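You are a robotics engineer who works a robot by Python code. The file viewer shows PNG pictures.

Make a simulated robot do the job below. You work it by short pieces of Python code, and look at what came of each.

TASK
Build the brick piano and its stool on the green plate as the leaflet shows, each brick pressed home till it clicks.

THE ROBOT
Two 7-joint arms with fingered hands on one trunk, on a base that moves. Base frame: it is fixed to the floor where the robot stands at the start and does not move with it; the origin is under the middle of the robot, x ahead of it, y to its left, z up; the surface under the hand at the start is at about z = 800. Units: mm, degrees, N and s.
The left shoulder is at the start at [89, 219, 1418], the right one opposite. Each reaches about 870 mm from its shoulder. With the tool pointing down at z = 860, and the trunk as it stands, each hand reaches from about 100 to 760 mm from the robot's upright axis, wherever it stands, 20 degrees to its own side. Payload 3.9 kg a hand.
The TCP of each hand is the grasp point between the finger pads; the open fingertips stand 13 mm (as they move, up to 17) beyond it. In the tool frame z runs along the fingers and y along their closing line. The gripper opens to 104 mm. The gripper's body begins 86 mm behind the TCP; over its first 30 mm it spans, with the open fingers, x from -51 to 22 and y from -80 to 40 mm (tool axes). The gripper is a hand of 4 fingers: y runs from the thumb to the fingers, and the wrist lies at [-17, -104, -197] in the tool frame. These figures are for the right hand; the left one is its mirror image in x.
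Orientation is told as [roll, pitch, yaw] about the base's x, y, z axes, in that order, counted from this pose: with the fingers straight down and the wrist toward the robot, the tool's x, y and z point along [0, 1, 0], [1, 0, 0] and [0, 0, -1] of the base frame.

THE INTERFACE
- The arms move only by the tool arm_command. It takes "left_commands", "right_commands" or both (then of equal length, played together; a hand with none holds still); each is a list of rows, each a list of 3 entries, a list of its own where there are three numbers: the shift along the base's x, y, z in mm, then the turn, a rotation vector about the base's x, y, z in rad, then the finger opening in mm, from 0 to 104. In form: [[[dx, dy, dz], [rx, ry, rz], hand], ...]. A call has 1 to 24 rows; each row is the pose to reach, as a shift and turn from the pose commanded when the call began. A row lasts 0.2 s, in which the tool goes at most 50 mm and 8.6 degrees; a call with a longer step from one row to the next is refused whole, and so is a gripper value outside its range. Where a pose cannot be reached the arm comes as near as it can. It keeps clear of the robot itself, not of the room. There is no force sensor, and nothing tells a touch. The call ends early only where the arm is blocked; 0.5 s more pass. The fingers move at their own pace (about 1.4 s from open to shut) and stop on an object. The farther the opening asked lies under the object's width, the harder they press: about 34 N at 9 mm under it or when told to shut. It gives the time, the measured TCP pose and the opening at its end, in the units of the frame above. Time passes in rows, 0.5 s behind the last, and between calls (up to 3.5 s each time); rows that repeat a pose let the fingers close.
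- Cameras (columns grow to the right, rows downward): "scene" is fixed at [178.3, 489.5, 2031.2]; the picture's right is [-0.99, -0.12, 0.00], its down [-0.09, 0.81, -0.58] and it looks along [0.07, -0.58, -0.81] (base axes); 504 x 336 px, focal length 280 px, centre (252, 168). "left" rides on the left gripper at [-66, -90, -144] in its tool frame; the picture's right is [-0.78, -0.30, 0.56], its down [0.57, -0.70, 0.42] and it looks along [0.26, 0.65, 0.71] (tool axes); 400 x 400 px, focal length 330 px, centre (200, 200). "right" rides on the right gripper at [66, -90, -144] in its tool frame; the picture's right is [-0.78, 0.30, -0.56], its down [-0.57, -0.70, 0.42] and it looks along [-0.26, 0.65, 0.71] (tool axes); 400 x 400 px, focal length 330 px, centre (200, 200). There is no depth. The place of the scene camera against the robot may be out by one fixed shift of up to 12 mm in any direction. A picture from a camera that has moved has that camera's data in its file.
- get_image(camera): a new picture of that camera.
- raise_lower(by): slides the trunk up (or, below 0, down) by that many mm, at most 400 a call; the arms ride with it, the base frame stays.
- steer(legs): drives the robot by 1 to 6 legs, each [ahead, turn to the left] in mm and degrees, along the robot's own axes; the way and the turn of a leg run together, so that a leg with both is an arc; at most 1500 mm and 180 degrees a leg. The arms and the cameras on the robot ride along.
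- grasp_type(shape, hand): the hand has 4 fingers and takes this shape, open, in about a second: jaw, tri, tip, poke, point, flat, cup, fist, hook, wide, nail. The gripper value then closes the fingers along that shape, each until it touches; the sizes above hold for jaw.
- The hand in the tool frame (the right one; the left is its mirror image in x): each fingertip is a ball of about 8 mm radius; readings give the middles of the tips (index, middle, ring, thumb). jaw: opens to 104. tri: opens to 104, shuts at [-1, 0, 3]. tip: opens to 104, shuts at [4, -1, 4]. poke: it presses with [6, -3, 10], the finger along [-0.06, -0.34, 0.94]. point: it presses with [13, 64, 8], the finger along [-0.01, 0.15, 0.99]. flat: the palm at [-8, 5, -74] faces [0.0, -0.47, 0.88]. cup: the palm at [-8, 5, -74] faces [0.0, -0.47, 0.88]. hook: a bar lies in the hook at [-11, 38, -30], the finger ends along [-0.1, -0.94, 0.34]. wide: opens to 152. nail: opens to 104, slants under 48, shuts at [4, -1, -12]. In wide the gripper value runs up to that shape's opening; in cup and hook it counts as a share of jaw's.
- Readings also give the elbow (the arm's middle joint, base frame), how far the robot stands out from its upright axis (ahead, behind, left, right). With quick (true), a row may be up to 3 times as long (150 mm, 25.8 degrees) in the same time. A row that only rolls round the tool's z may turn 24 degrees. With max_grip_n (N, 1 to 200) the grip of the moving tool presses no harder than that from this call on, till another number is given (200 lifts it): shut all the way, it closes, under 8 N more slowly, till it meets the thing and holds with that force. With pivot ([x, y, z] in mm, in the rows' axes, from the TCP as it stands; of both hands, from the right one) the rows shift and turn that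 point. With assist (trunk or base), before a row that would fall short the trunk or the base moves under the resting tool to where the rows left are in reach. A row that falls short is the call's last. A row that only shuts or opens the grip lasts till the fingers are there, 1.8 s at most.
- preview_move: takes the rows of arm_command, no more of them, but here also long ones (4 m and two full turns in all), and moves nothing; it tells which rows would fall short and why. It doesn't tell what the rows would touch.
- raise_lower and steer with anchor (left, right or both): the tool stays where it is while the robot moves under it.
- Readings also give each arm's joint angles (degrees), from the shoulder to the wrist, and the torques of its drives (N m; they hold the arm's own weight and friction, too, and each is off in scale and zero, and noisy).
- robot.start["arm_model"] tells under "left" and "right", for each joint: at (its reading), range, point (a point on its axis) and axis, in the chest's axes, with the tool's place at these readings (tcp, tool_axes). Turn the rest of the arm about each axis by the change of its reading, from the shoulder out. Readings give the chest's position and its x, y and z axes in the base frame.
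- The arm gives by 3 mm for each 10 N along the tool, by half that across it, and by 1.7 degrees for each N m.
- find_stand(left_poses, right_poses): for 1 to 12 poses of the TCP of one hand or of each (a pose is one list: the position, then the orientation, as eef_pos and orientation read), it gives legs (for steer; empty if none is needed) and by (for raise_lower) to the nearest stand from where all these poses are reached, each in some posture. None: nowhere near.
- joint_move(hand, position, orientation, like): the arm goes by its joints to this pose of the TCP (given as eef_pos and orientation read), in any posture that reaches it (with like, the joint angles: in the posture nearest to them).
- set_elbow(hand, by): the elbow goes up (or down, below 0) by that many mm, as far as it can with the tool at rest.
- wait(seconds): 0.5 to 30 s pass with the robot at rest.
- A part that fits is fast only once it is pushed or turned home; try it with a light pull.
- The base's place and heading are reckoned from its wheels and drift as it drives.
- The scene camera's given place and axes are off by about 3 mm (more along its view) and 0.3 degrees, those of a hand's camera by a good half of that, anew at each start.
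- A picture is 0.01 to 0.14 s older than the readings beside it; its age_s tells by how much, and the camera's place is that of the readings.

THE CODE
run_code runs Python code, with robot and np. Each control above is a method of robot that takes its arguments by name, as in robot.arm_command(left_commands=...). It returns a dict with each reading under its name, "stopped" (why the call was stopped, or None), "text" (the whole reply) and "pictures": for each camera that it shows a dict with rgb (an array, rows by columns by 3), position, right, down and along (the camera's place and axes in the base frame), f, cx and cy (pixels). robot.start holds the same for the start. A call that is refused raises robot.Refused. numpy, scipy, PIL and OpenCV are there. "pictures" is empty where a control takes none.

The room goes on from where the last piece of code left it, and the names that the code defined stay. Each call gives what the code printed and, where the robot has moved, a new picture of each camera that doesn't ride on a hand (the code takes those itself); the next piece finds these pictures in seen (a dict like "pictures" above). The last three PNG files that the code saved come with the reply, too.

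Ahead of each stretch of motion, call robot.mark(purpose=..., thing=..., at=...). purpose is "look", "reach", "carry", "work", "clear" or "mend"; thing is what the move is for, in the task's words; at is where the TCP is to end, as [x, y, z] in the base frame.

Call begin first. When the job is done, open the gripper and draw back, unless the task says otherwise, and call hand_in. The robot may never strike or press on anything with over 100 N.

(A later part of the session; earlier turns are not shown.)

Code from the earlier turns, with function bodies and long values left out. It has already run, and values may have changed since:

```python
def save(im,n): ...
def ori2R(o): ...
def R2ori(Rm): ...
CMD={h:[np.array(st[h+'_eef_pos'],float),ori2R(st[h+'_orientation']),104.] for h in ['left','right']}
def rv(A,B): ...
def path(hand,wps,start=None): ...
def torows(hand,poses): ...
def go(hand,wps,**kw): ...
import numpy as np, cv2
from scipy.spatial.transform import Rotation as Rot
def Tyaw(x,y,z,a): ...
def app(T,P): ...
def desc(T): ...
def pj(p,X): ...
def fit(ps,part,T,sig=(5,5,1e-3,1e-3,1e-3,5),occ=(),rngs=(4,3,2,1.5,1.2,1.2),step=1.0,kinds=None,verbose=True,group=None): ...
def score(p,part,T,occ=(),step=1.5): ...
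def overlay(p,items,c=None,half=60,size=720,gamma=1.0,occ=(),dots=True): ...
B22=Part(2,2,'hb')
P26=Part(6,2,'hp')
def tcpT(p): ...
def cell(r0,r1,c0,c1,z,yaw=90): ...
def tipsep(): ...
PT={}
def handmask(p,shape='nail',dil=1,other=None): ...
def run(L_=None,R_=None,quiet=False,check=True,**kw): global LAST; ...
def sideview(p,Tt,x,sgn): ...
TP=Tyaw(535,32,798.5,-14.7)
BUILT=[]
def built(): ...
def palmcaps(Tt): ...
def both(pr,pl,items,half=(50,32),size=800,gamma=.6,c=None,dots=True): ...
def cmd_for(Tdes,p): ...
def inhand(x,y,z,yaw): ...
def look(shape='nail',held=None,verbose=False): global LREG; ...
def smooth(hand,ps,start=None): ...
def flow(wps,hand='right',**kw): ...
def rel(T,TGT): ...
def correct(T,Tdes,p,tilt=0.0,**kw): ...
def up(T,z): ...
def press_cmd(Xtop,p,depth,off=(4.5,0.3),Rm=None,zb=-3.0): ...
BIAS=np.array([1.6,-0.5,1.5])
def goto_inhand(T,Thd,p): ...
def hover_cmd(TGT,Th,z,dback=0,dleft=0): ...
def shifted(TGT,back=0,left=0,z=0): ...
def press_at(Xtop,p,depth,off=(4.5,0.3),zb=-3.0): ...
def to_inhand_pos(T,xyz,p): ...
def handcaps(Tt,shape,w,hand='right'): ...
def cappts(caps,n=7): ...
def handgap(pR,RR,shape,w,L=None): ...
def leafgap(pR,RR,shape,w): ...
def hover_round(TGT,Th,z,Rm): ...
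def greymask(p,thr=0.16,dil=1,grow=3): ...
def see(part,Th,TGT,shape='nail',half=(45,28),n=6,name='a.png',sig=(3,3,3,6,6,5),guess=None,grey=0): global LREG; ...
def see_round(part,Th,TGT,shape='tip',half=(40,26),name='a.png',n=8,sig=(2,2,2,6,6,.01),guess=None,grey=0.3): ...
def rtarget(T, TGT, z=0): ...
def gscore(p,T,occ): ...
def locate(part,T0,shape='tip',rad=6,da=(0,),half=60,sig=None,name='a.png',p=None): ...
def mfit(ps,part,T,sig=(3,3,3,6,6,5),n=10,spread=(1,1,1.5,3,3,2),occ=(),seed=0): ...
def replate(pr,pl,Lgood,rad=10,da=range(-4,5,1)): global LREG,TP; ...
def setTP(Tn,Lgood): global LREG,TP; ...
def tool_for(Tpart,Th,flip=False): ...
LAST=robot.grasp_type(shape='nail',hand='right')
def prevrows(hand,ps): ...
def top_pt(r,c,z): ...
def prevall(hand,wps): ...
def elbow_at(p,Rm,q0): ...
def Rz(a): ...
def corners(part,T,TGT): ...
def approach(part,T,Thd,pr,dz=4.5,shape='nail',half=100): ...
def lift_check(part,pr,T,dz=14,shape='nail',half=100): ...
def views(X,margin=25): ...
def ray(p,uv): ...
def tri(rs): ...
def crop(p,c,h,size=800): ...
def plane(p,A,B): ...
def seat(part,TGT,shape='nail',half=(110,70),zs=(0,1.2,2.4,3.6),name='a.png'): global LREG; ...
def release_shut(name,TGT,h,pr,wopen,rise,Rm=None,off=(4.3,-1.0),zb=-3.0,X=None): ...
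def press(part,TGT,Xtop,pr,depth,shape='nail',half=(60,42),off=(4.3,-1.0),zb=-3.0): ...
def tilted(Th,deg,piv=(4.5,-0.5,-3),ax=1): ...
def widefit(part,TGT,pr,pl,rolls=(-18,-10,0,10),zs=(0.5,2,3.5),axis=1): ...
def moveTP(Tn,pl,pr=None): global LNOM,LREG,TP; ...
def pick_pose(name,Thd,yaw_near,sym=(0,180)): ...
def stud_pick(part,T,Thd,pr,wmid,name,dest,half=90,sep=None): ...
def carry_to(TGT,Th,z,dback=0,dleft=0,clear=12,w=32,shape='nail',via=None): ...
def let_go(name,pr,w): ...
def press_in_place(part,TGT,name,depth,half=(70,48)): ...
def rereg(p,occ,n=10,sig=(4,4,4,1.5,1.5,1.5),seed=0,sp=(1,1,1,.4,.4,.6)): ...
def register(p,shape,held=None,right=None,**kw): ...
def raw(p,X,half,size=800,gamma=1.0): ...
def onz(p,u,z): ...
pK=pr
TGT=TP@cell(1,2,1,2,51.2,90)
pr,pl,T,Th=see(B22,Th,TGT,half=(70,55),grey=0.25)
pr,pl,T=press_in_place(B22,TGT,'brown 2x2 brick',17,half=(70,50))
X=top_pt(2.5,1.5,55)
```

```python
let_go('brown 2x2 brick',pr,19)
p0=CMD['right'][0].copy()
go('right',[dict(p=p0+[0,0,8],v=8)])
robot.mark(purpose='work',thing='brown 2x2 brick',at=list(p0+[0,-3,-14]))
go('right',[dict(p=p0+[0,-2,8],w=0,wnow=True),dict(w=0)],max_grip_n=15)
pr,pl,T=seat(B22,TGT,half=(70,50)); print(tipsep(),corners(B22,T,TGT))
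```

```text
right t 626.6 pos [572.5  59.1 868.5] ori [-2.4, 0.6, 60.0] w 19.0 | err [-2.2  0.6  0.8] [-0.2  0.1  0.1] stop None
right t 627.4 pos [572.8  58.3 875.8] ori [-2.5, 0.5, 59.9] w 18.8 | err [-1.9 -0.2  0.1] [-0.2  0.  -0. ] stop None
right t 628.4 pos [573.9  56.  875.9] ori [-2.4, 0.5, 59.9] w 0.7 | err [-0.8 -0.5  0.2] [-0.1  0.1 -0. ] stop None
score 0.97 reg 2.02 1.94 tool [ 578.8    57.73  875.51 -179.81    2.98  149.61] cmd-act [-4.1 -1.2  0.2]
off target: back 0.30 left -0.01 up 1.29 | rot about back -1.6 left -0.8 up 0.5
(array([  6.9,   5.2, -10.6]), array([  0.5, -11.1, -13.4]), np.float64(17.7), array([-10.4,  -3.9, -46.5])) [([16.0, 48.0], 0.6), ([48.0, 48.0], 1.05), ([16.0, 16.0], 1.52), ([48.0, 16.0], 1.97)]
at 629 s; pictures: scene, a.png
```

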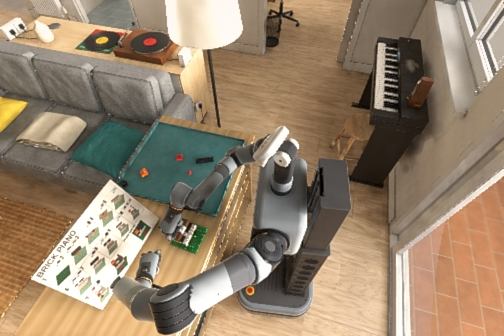

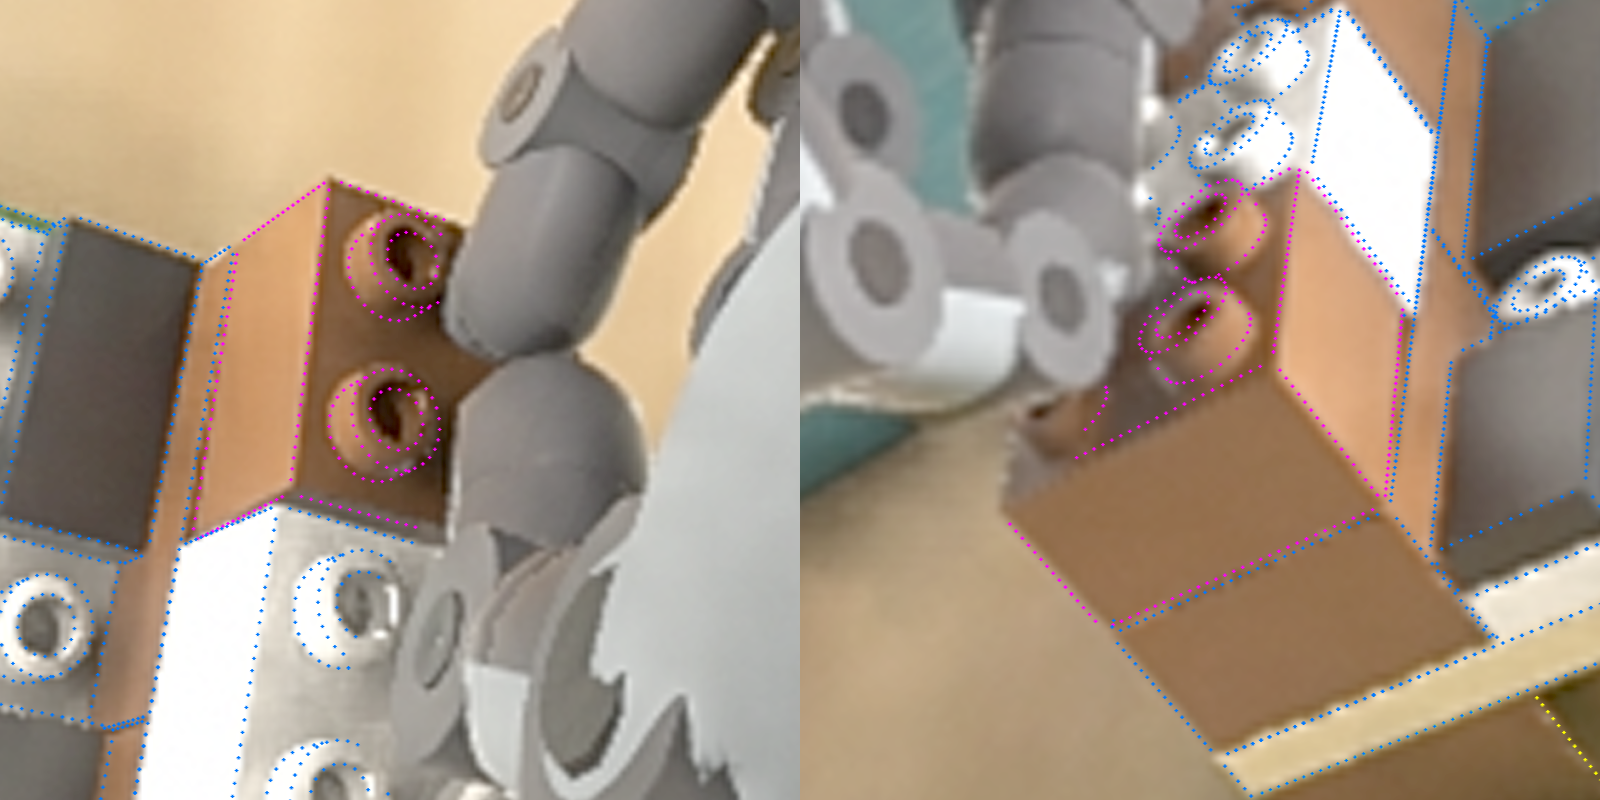

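```python
Xtop=app(shifted(TGT,0,-3,0),[0,0,19.2])
pr,pl,T=press(B22,TGT,Xtop,pr,13,half=(70,50),off=(3.8,-2.0))
X=top_pt(2.5,1.5,55)
save(np.hstack([raw(pr,X,55,gamma=.7),raw(pl,X,50,gamma=.7)]),'b.png')
```

```text
right t 632.0 pos [574.1  57.2 867.5] ori [-2.6, -0.3, 60.1] w 0.0 | err [-0.5  1.4 14.2] [ 0.5 -0.5  0.2] stop None
score 1.09 reg 1.98 1.93 tool [578.85  57.75 866.76 179.34   3.13 149.48] cmd-act [ -4.3  -1.9 -13.4]
off target: back 0.18 left -0.02 up -0.39 | rot about back 0.2 left 0.3 up 0.1
(array([  6.3,   0.5, -14.4]), array([ -1.1,  -7.7, -15.8]), np.float64(11.1), array([-11. ,  -2. , -57.4])) [([16.0, 48.0], -0.27), ([48.0, 48.0], -0.41), ([16.0, 16.0], -0.37), ([48.0, 16.0], -0.51)]
at 632 s; pictures: scene, a.png, b.png
```

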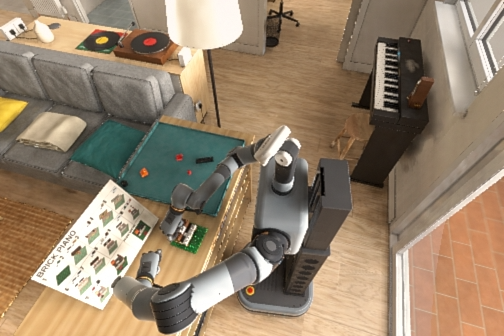

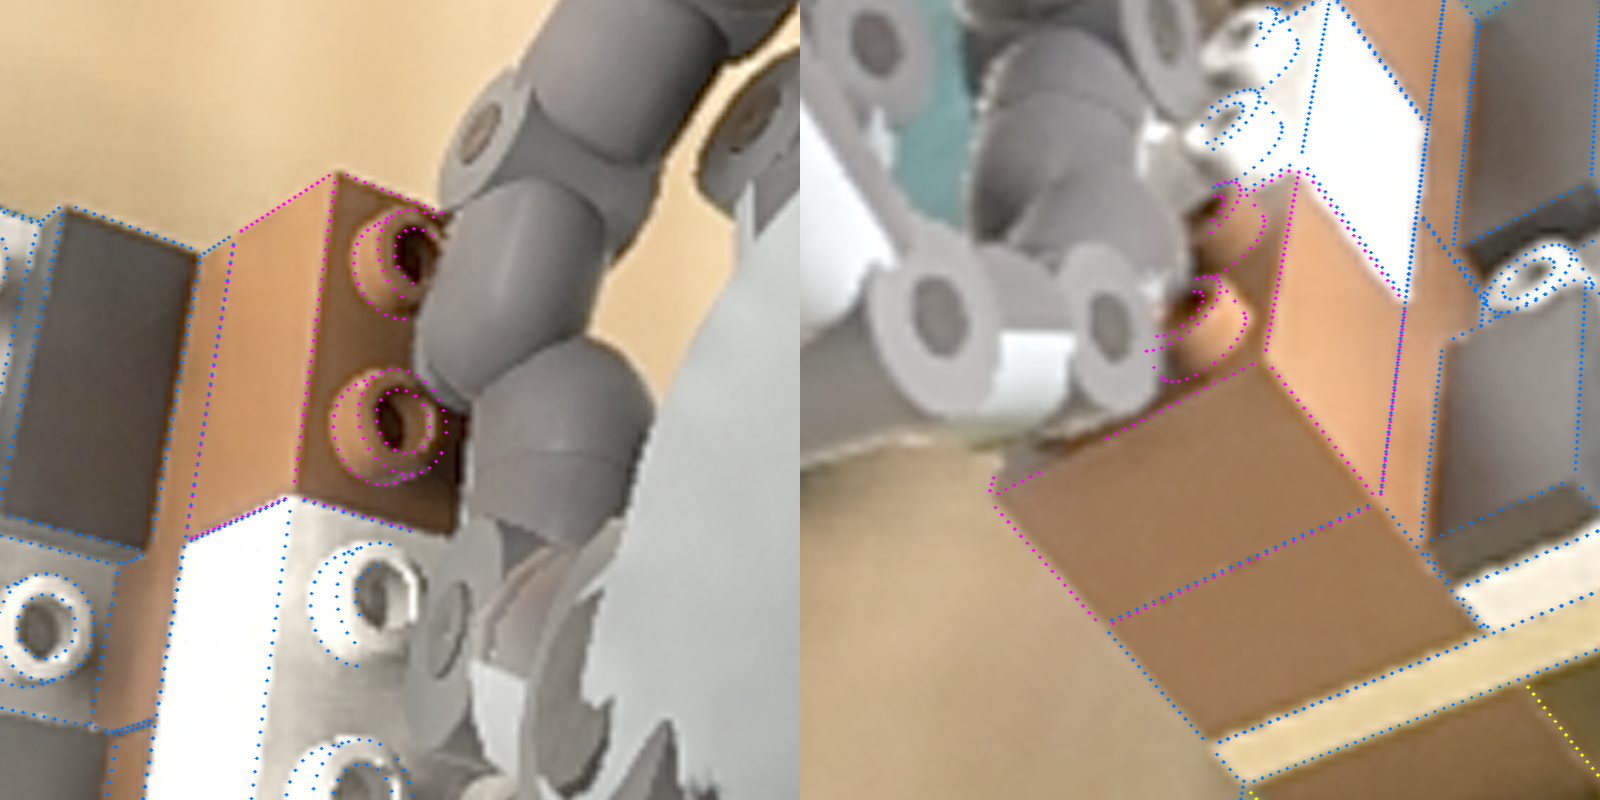

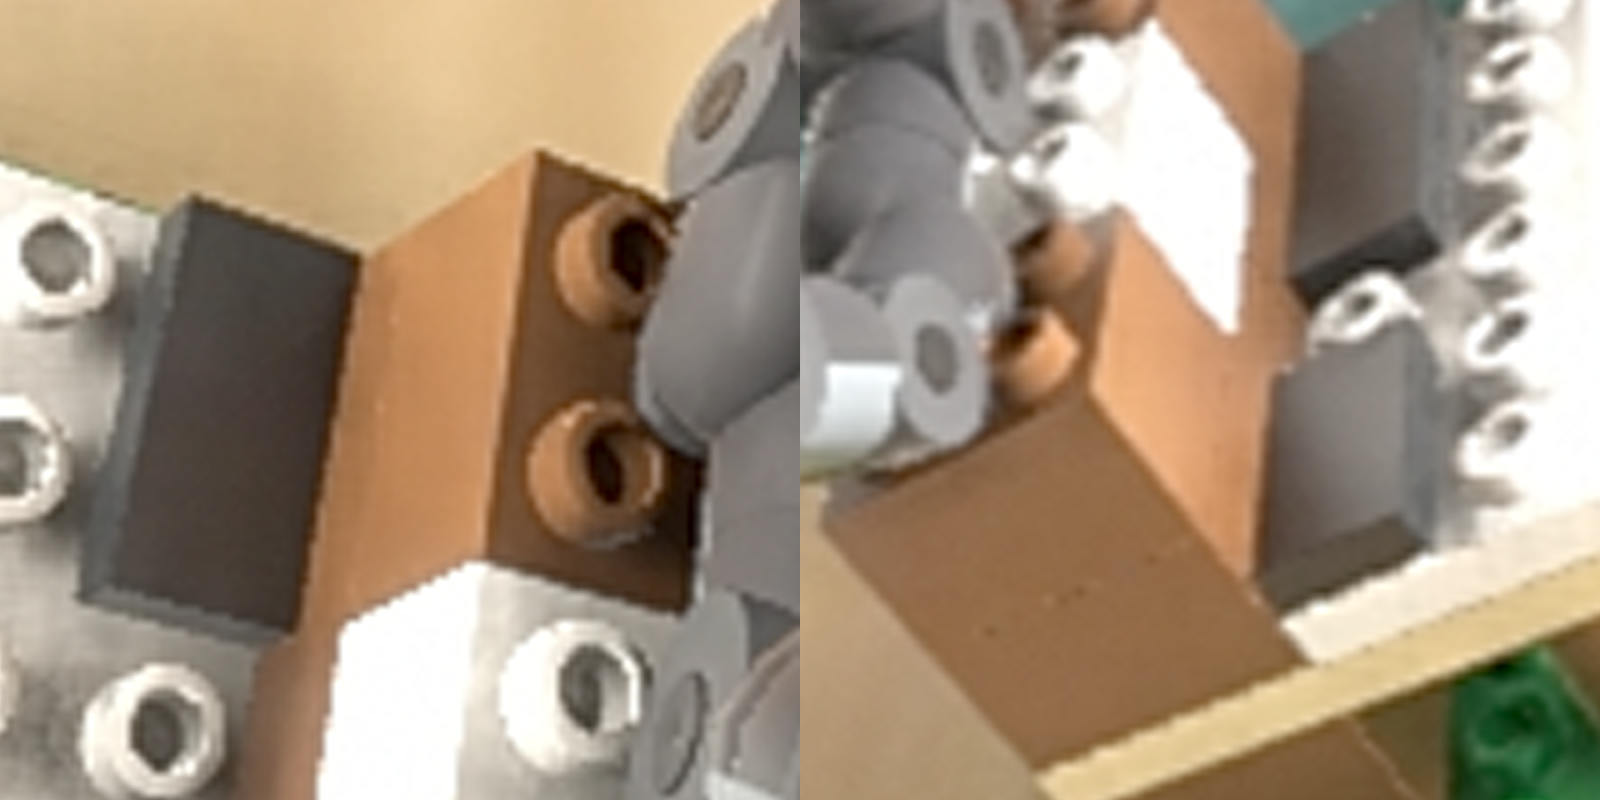

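```python
BUILT.append((B22,cell(1,2,1,2,51.2,90)))
# refit black plate from the pictures taken at the last pick
q=[pK]; 
for p in q: handmask(p,'nail',1)
Tk=fit(q,P26,PT['k26'][1],sig=(5,5,.01,.01,.01,3)); print(desc(Tk))
THP=inhand(4.3,-0.6,3.7,-17)
TGT=TP@cell(1,2,1,6,70.4,90)
p0=CMD['right'][0]
for a in (0,180):
  for lean in (0,):
    pg,Rg=tool_for(PT['k26'][1]@Tyaw(0,0,0,a),tilted(THP,lean))
    print(a,lean,pg.round(),R2ori(Rg).round(1))
    print(prevall('right',[dict(p=p0+[0,0,45]),dict(p=[560,-200,900]),dict(p=pg+[0,0,40],R=Rg),dict(p=pg)]))
for fl in (False,True):
    pp,Rp=tool_for(TGT,THP,fl); print(fl,pp.round(),R2ori(Rp).round(1),handgap(pp+[0,0,15],Rp,'nail',20),leafgap(pp,Rp,'nail',20))
```

```text
fit [ 551.58 -399.7   806.     -0.      0.     16.22] sd [0.11 0.08 0.01 0.01 0.01 0.14] n 1153 inl 0.84
[ 551.58 -399.7   806.     -0.      0.     16.22]
0 0 [ 547. -402.  810.] [ -0.   -0.  -90.7]
(30, 'every row is in reach')
180 0 [ 556. -401.  810.] [ 0.   0.  89.3]
(15, 'every row is in reach')
False [566.  25. 873.] [ -0.    0.  -30.8] (np.float64(90.1), array([ 518.,  131., 1043.]), array([606., 172., 959.])) 112.0
True [569.  33. 873.] [  0.    0.  149.2] (np.float64(66.9), array([552.,  73., 958.]), array([606., 172., 959.])) 105.3
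at 634 s; pictures: scene
```

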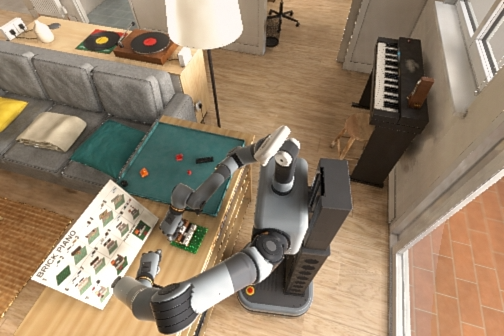

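```python
def pv(wps):
    ps=[]; 
    for w in wps: ps.append((np.array(w[0],float),w[1],20))
    t=robot.preview_move(right_commands=torows('right',ps))['text'].split('\n')[0]; return t[:300]
p0,R0,_=CMD['right']
for lean in (0,6):
    Thd=tilted(THP,lean)
    pg,Rg=tool_for(PT['k26'][1]@Tyaw(0,0,0,180),Thd)
    for fl in (False,True):
        pp,Rp=tool_for(TGT,Thd,fl); Rm=Rot.from_rotvec(rv(Rg,Rp)/2).as_matrix()@Rg
        print(lean,fl,R2ori(Rp).round(1),pv([(p0+[0,0,45],R0),(pg+[0,0,40],Rg),(pg,Rg),(pg+[0,0,30],Rg),([560,-200,900],Rm),(pp+[0,0,25],Rp),(pp+[0,0,-20],Rp)]))
```

```text
0 False [  1.5   1.9 -90.7] every row is in reach
0 True [ 1.5  1.9 89.3] every row is in reach
6 False [  2.9   7.8 -90.6] every row is in reach
6 True [ 2.9  7.8 89.4] every row is in reach
at 637 s; pictures: scene
```

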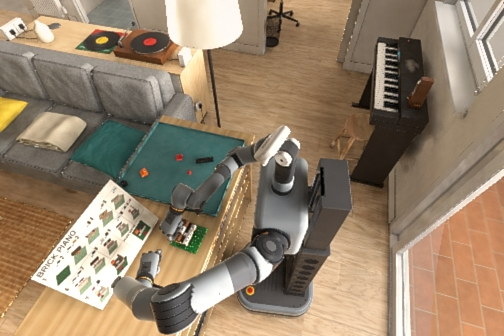

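```python
R0=np.array([[0,1,0],[1,0,0],[0,0,-1.]])
print(R2ori(CMD['right'][1]).round(1), LAST['right_orientation'] if 'right_orientation' in LAST else [k for k in LAST.keys()])
assert np.allclose(ori2R([0,0,0]),R0)
Thd=tilted(THP,0)
PT['k26']=(P26,Tk)
pg,Rg=pick_pose('k26',Thd,89); print(pg,R2ori(Rg))
p0=CMD['right'][0].copy()
robot.mark(purpose='clear',thing='brown 2x2 brick',at=list(p0+[0,0,36]))
go('right',[dict(p=p0+[0,0,14],v=7),dict(p=p0+[0,0,34],v=20)])
robot.mark(purpose='reach',thing='black 2x6 plate',at=list(pg))
flow([dict(p=p0+[-3,-40,44],v=35),dict(p=[562,-200,890],w=25),dict(p=pg+[0,35,42],R=Rg),dict(p=pg+[0,0,22],v=28)])
print(LAST['right_joint angles'])
pr,T=locate(P26,PT['k26'][1],shape='nail',rad=6,da=(-2,-1,0,1,2),half=120)
```

```text
[-2.4  0.4 59.9] [-2.6, -0.3, 60.1]
[ 555.89278411 -399.15537209  809.6996456 ] [ 0.00036299  0.00026735 89.21610679]
right t 638.4 pos [575.7  56.3 887.8] ori [-2.4, 0.5, 60.0] w 0.0 | err [1.1 0.5 0.5] [-0.1  0.1  0.1] stop None
right t 642.7 pos [ 555.6 -401.1  832.7] ori [-0.2, -0.2, 89.2] w 25.4 | err [-0.3 -1.9  1. ] [ 0.2 -0.2 -0. ] stop None
[5.8, 63.4, -2.4, 96.1, 100.5, -89.3, -79.2]
fit [ 550.5  -399.98  804.82    0.     -0.   -163.8 ] sd [0.12 0.24 0.44 0.01 0.01 0.15] n 807 inl 0.87
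score 0.52 in hand [  4.21   1.3   25.38 180.     0.14 -17.1 ] (array([  9. ,  19.4, -11.9]), array([ -0.1, -21.7, -13. ]), np.float64(42.1), array([-11.3,  -3.3, -46. ]))
at 643 s; pictures: scene, a.png
```

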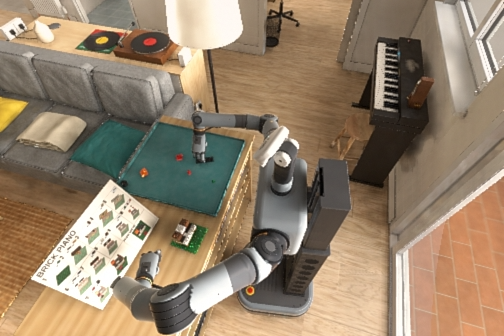

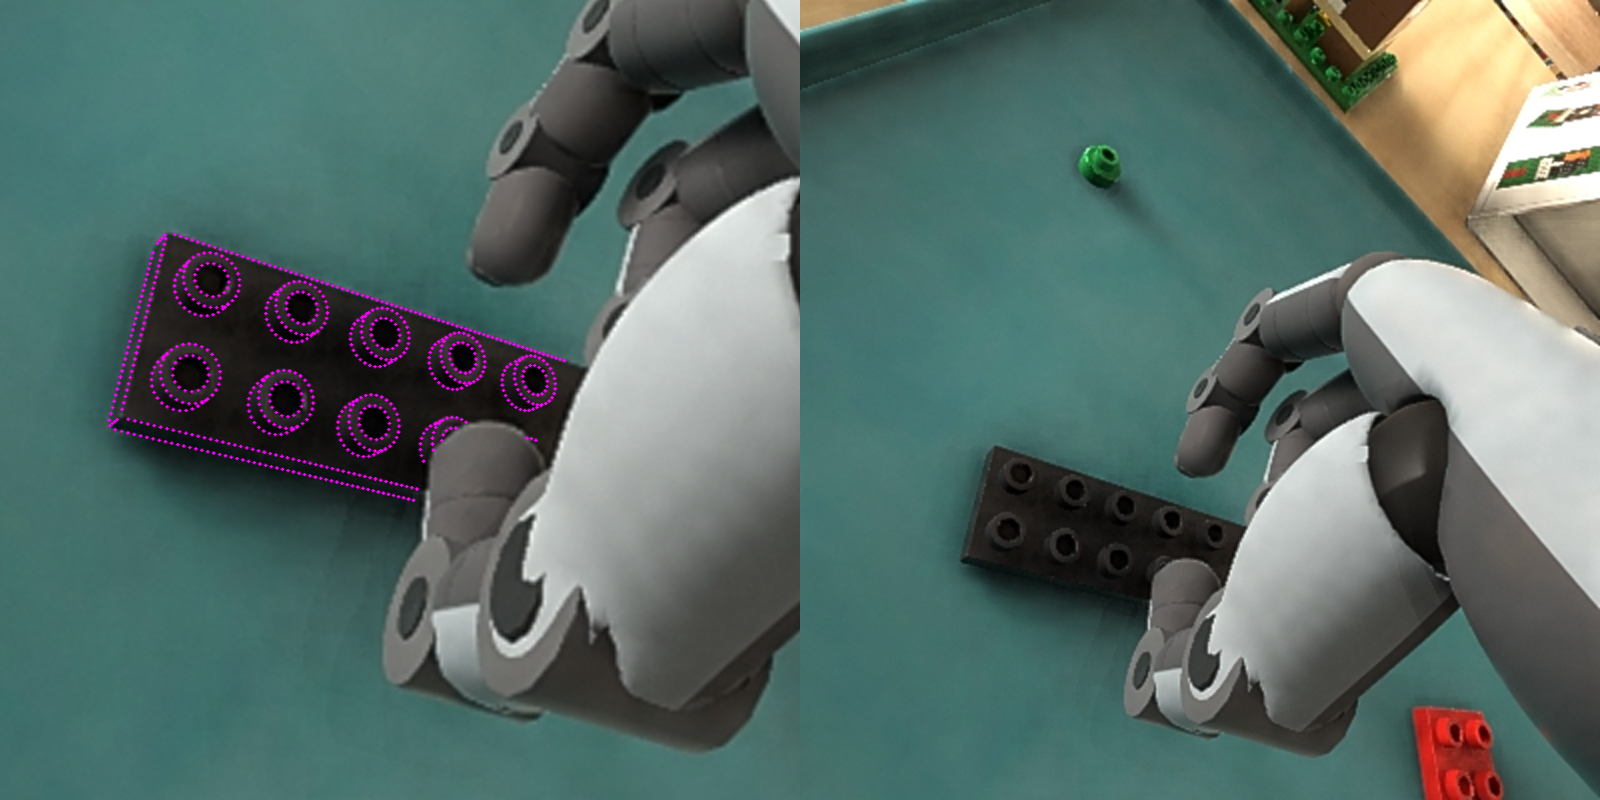

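```python
pG=pr
T[2,3]=805.4
pr,T,Th=stud_pick(P26,T,Thd,pr,21.5,'black 2x6 plate',TGT,half=120,sep=32)
```

```text
right t 645.7 pos [ 556.9 -398.3  816.3] ori [-0.1, -0.1, 89.1] w 25.4 | err [ 0.8 -1.1  1.7] [ 0.1 -0.2 -0.2] stop None
fit [ 552.23 -398.43  805.97    0.     -0.   -163.91] sd [0.12 0.24 0.41 0.01 0.01 0.17] n 738 inl 0.83
score 0.51 in hand [   4.41   -0.3     9.36 -180.      0.08  -17.01] (array([  9. ,  19.4, -11.9]), array([ -0.1, -21.7, -13. ]), np.float64(42.1), array([-11.3,  -3.3, -46. ]))
right t 648.3 pos [ 554.7 -397.3  810.4] ori [-0.2, 0.0, 89.1] w 15.5 | err [-1.3 -0.4  1.7] [ 0.  -0.3 -0.2] stop None
fit [ 551.29 -400.46  805.37    0.44    0.2  -164.61] sd [0.19 0.35 0.54 0.57 0.58 0.28] n 644 inl 0.81
score 0.48 in hand [   3.33   -1.75    3.57 -179.6    -0.01  -16.25] (array([  8.2,  13.2, -12.3]), array([ -0.4, -17.9, -12.9]), np.float64(32.3), array([-10.7,  -2.7, -51.2]))
right t 649.4 pos [ 555.7 -398.7  822.2] ori [-0.2, -0.1, 89.2] w 14.2 | err [-0.3 -1.8  1.5] [ 0.1 -0.3 -0.1] stop None
fit [ 552.69 -400.44  815.98    0.23    0.14 -163.79] sd [0.21 0.34 0.52 0.58 0.59 0.28] n 644 inl 0.89
score 0.52 in hand [   3.17   -1.61    4.04 -179.82   -0.03  -17.02] (array([  8.2,  13.9, -10.8]), array([ -0.4, -17.9, -12.9]), np.float64(33.0), array([-11.6,  -3. , -54. ]))
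at 649 s; pictures: scene, a.png
```

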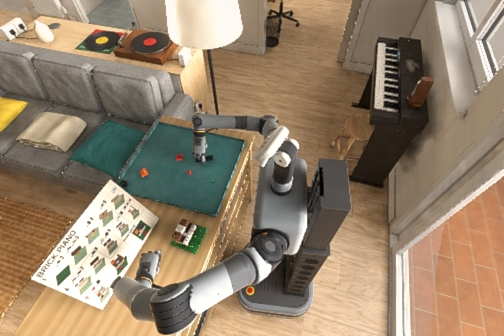

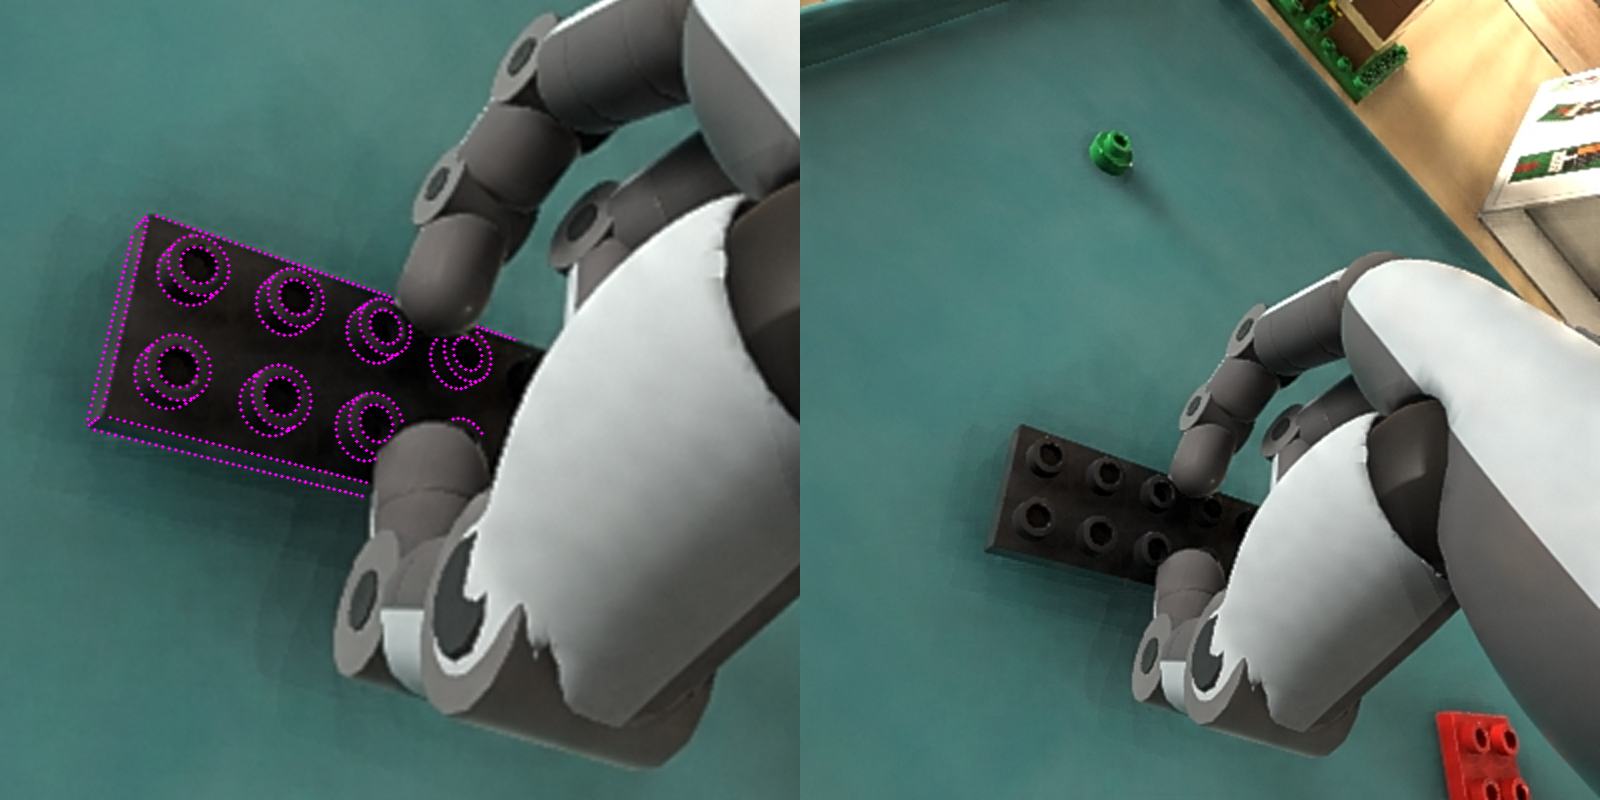

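```python
TGT=TP@cell(1,2,1,6,70.4,-90)
B2=np.array([-3.0,0.0,1.0])
ph,Rh=hover_cmd(TGT,Th,13,0,0); ph=ph-BIAS+B2; p0=CMD['right'][0]
robot.mark(purpose='carry',thing='black 2x6 plate',at=list(ph-[0,0,10]))
u=ph-p0; u[2]=0; u/=np.linalg.norm(u)
wps=[dict(p=p0+[0,16,22],v=20),dict(p=[560,-190,898],R=Rot.from_rotvec(rv(CMD['right'][1],Rh)*.62).as_matrix()@CMD['right'][1],v=40),dict(p=[*(ph-u*70)[:2],ph[2]+14],R=Rh,v=38),dict(p=ph+[0,0,9]-u*8,v=28),dict(p=ph)]
ps=path('right',wps)
g=min(handgap(p,R_,'nail',16)[0] for p,R_,_ in ps); lg=min(leafgap(p,R_,'nail',16) for p,R_,_ in ps)
print(g,lg,len(ps),ph,R2ori(Rh))
assert g>14 and lg>40
flow(wps); print(tipsep(),LAST['right_joint angles'],LAST.get('right_elbow'))
pr,pl,T,Th=see(P26,Th,TGT,half=(130,80))
```

```text
69.4 112.2 16 [564.62699998  32.71034292 886.94024038] [  0.07972628  -0.1665287  149.17826328]
right t 653.5 pos [566.9  33.4 887.4] ori [-0.1, 0.0, 149.1] w 12.3 | err [2.3 0.7 0.5] [ 0.1 -0.2 -0.1] stop None
(array([  8.2,  13.9, -10.8]), array([  0.1, -16.8, -11.5]), np.float64(31.8), array([-11.2,  -2.8, -56.7])) [58.0, 25.5, -50.1, 89.6, 99.1, -98.5, -78.8] [440.8, -277.3, 1050.0]
score 0.54 fit [ 571.29   29.02  881.19    0.79   -2.62 -101.94] sd [0.12 0.15 0.12 0.26 0.52 0.25] n 1453 inl 0.64
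in hand [   2.93   -2.44    4.8  -179.34    3.05  -19.39] cmd-act [-6.1 -0.   0.9]
off target: back 3.83 left 0.79 up 12.29 | rot about back -2.6 left -0.8 up 1.9
at 656 s; pictures: scene, a.png
```

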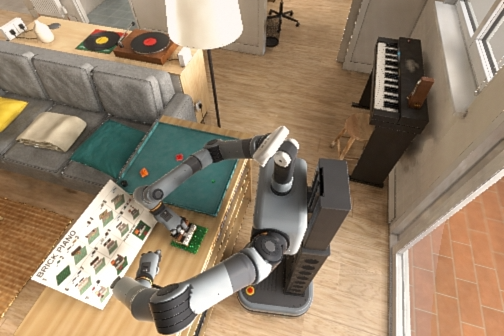

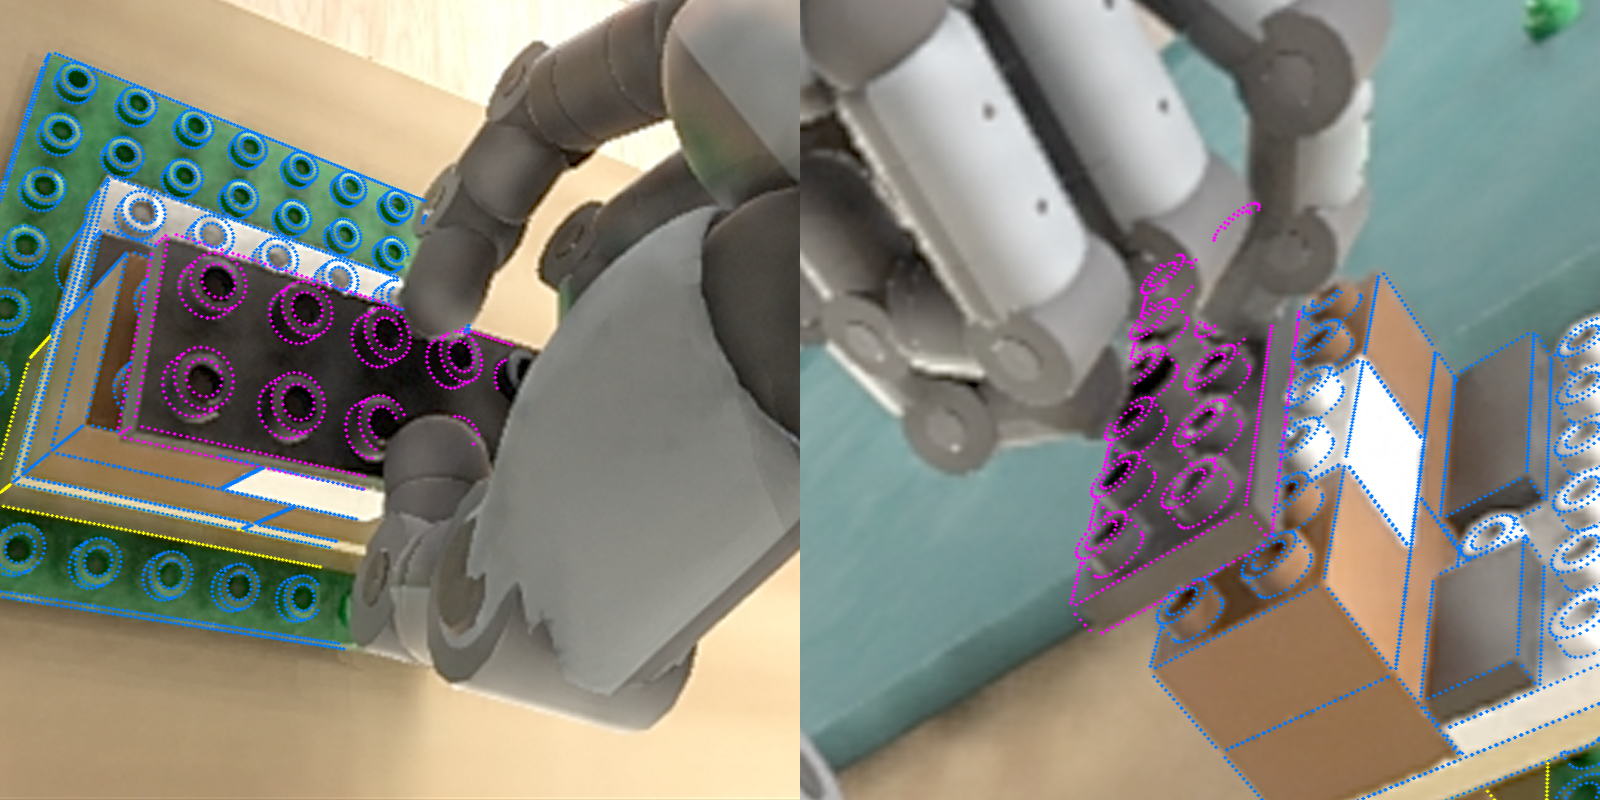

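```python
res=[]
for s in range(3):
    X=mfit([pr,pl],P26,T,n=8,occ=built(),sig=(3,3,3,6,6,5),spread=(1.2,1.2,1.5,2,2,1.5),seed=s+5); rel(X,TGT); sc=[round(float(score(p,P26,X,built(),1.0)),2) for p in (pr,pl)]; print(sc); res.append((sum(sc),X))
X1=mfit([pr],P26,T,n=10,occ=built(),sig=(3,3,3,4,4,4)); rel(X1,TGT); print(desc(np.linalg.inv(tcpT(pr))@X1))
X2=mfit([pl],P26,T,n=10,occ=built(),sig=(3,3,3,4,4,4)); rel(X2,TGT)
X=max(res,key=lambda x:x[0])[1]
print(pr['gs'],pl['gs'])
save(np.hstack([overlay(pr,[(P26,X1)],c=pj(pr,app(X,[20,0,3])),half=85,size=800,gamma=.5),overlay(pl,[(P26,X2)],c=pj(pl,app(X,[-15,0,3])),half=55,size=800,gamma=.6)]),'a.png')
```

```text
score 0.90 fit [ 571.12   28.91  881.34    0.55   -2.92 -100.53] sd [0.09 0.13 0.1  0.22 0.39 0.13] n 1469 inl 0.74
off target: back 3.70 left 0.64 up 12.44 | rot about back -2.9 left -0.6 up 3.3
[0.53, 0.41]
score 0.90 fit [ 571.12   28.91  881.34    0.55   -2.92 -100.53] sd [0.09 0.13 0.1  0.22 0.39 0.13] n 1469 inl 0.74
off target: back 3.70 left 0.64 up 12.44 | rot about back -2.9 left -0.6 up 3.3
[0.53, 0.41]
score 0.90 fit [ 571.12   28.91  881.34    0.55   -2.92 -100.53] sd [0.09 0.13 0.1  0.22 0.39 0.13] n 1469 inl 0.74
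off target: back 3.70 left 0.64 up 12.44 | rot about back -2.9 left -0.6 up 3.3
[0.53, 0.41]
score 0.54 fit [ 570.95   29.36  880.77    0.41   -2.4  -100.71] sd [0.22 0.3  0.46 0.47 0.59 0.23] n 662 inl 0.83
off target: back 3.42 left 1.04 up 11.87 | rot about back -2.4 left -0.5 up 3.1
[   2.81   -1.98    5.22 -179.73    2.82  -20.61]
score 0.38 fit [ 571.2    27.42  881.15    0.21   -3.48 -100.56] sd [0.42 1.75 0.6  0.33 0.6  0.39] n 814 inl 0.71
off target: back 4.13 left -0.79 up 12.25 | rot about back -3.5 left -0.3 up 3.2
2.1139529877291756 1.8883858489685859
at 656 s; pictures: a.png
```

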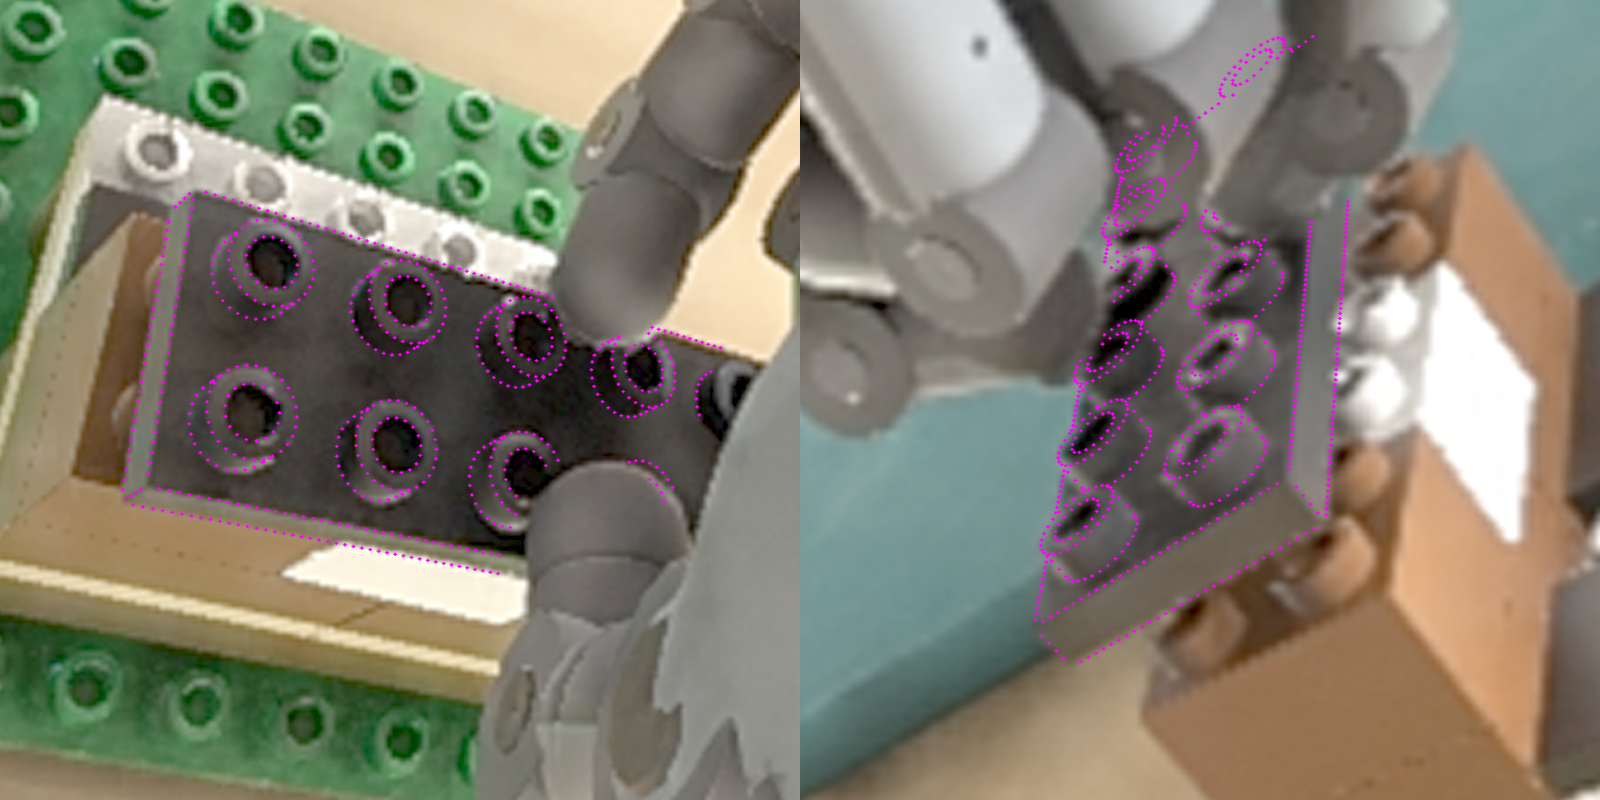

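```python
T=X; Th=np.linalg.inv(tcpT(pr))@T
go('right',[correct(T,shifted(TGT,0,0,6.0),pr,tilt=0.85,n=2)]); print(tipsep())
pr,pl,T,Th=see(P26,Th,TGT,half=(110,65),n=8)
```

```text
right t 658.5 pos [561.7  32.6 880.7] ori [-2.3, -1.1, 145.8] w 12.4 | err [ 0.6 -0.2  0. ] [-0.  -0.4 -0.1] stop None
(array([  8.2,  13.9, -10.8]), array([ -0.9, -18.6, -12.3]), np.float64(33.8), array([-11.2,  -2.8, -56.7]))
score 0.92 fit [ 566.78   28.64  874.73    0.18   -0.79 -104.64] sd [0.08 0.13 0.09 0.21 0.37 0.13] n 1490 inl 0.75
in hand [   3.2    -2.19    4.94 -179.57    3.64  -20.04] cmd-act [-5.7  0.5  0.8]
off target: back -0.45 left -0.65 up 5.83 | rot about back -0.8 left -0.2 up -0.8
at 661 s; pictures: scene, a.png
```

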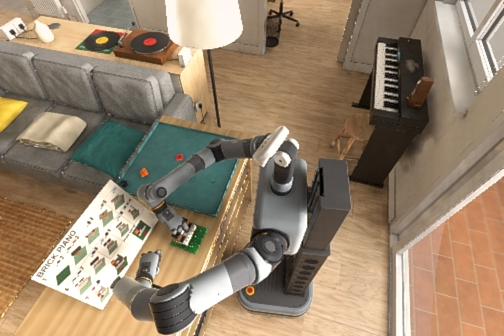

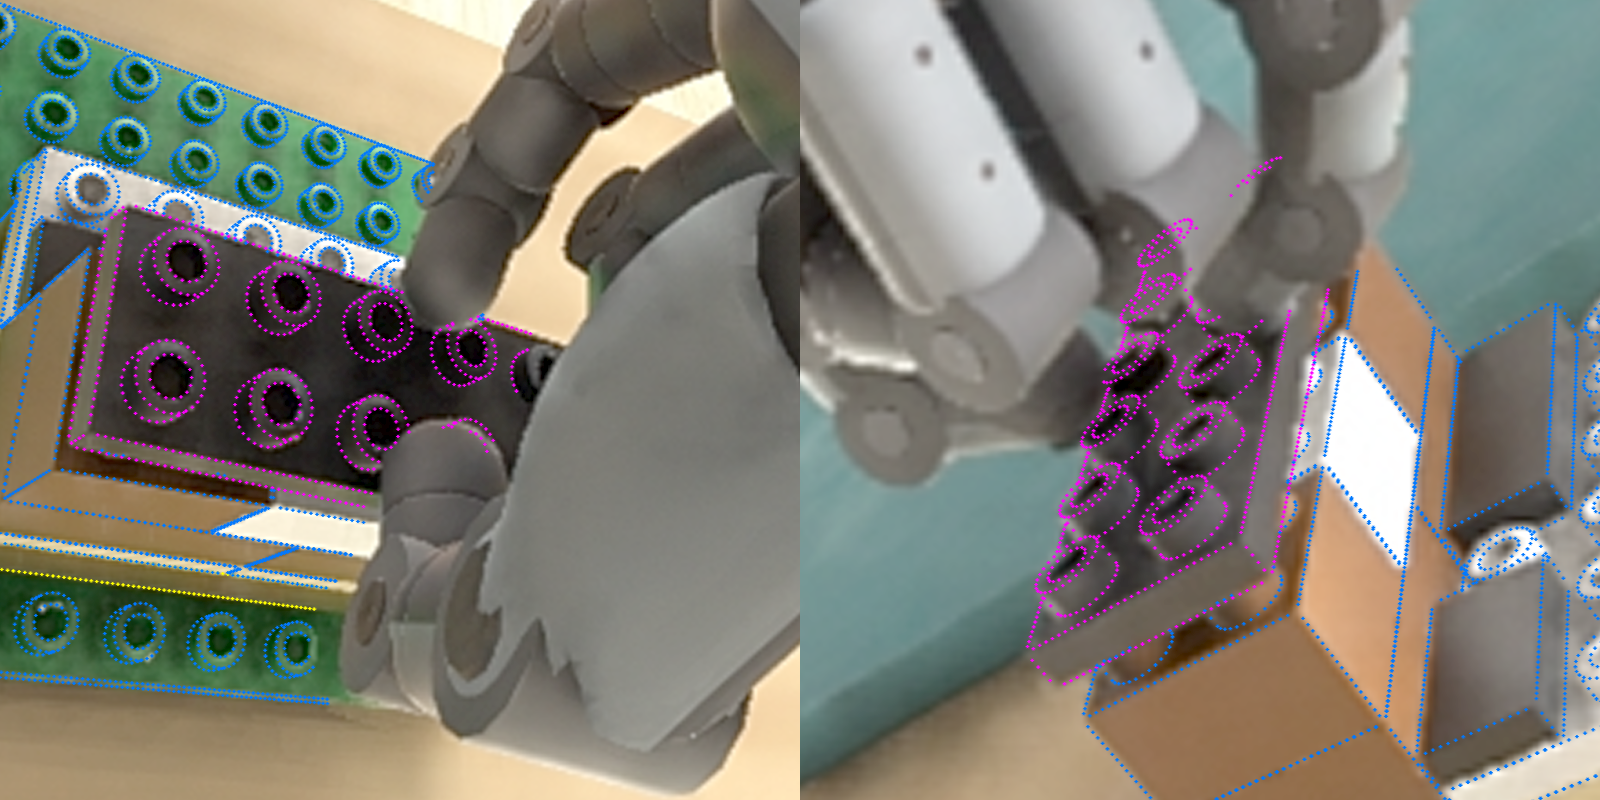

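```python
go('right',[correct(T,shifted(TGT,0.1,0.1,5.2),pr,tilt=0.6),correct(T,shifted(TGT,0.1,0.1,2.2),pr,tilt=0.6)]); print(tipsep())
pr,pl,T,Th=see(P26,Th,TGT,half=(110,65),n=8); print(corners(P26,T,TGT))
```

```text
right t 663.3 pos [562.5  31.5 877.8] ori [-2.8, -1.4, 146.8] w 13.2 | err [ 0.8 -1.8  0.7] [ 0.1 -0.4  0. ] stop None
(array([  8.2,  13.9, -10.8]), array([ -0.9, -18.6, -12.3]), np.float64(33.8), array([-11.2,  -2.8, -56.7]))
score 0.93 fit [ 567.5    29.19  872.52    0.32    0.24 -103.65] sd [0.09 0.13 0.09 0.21 0.38 0.13] n 1485 inl 0.76
in hand [   3.24   -2.46    4.4  -179.27    3.09  -19.94] cmd-act [-5.5  0.3 -0.1]
off target: back 0.11 left 0.05 up 3.62 | rot about back 0.2 left -0.3 up 0.2
[([48.0, -48.0], 3.51), ([16.0, -48.0], 3.33), ([48.0, 48.0], 3.91), ([16.0, 48.0], 3.73)]
at 665 s; pictures: scene, a.png
```

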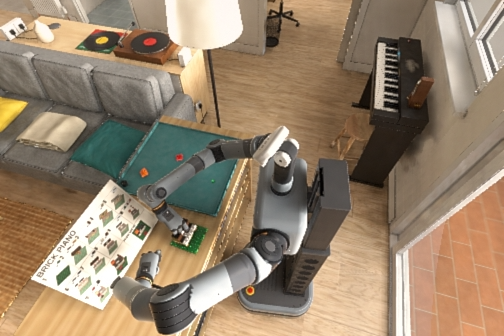

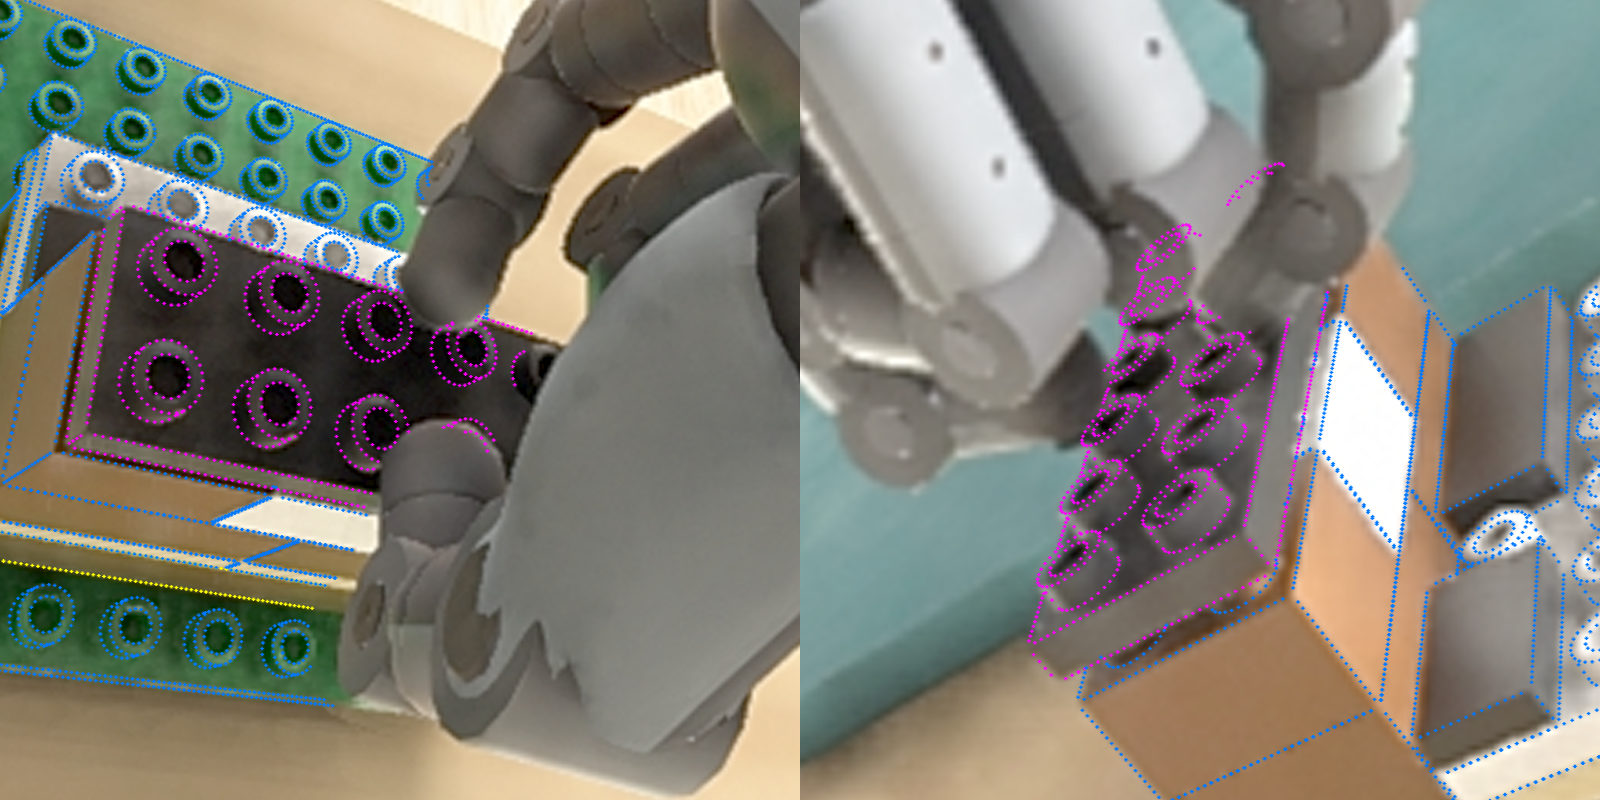

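```python
pr,pl,T=press_in_place(P26,TGT,'black 2x6 plate',20,half=(110,65))
save(np.hstack([raw(pr,top_pt(1,5,70),80,gamma=.6),raw(pl,top_pt(2,2,70),55,gamma=.6)]),'b.png')
```

```text
right t 666.8 pos [562.8  33.7 872.4] ori [-3.0, -1.1, 146.6] w 18.1 | err [ 1.1  0.4 15.3] [ 0.1 -0.8 -0.2] stop None
score 0.97 reg 2.06 1.93 tool [ 567.74   32.76  870.53  178.9     3.4  -123.91] cmd-act [ -6.    0.6 -13.5]
off target: back 0.09 left -0.07 up -0.09 | rot about back 0.1 left -0.4 up 0.2
(array([  7.3,  13.7, -12.8]), array([ -1.1, -17.8, -15.1]), np.float64(32.7), array([-11.2,  -2.8, -56.7])) [([48.0, -48.0], -0.05), ([16.0, -48.0], -0.28), ([48.0, 48.0], 0.1), ([16.0, 48.0], -0.13)]
at 667 s; pictures: scene, a.png, b.png
```

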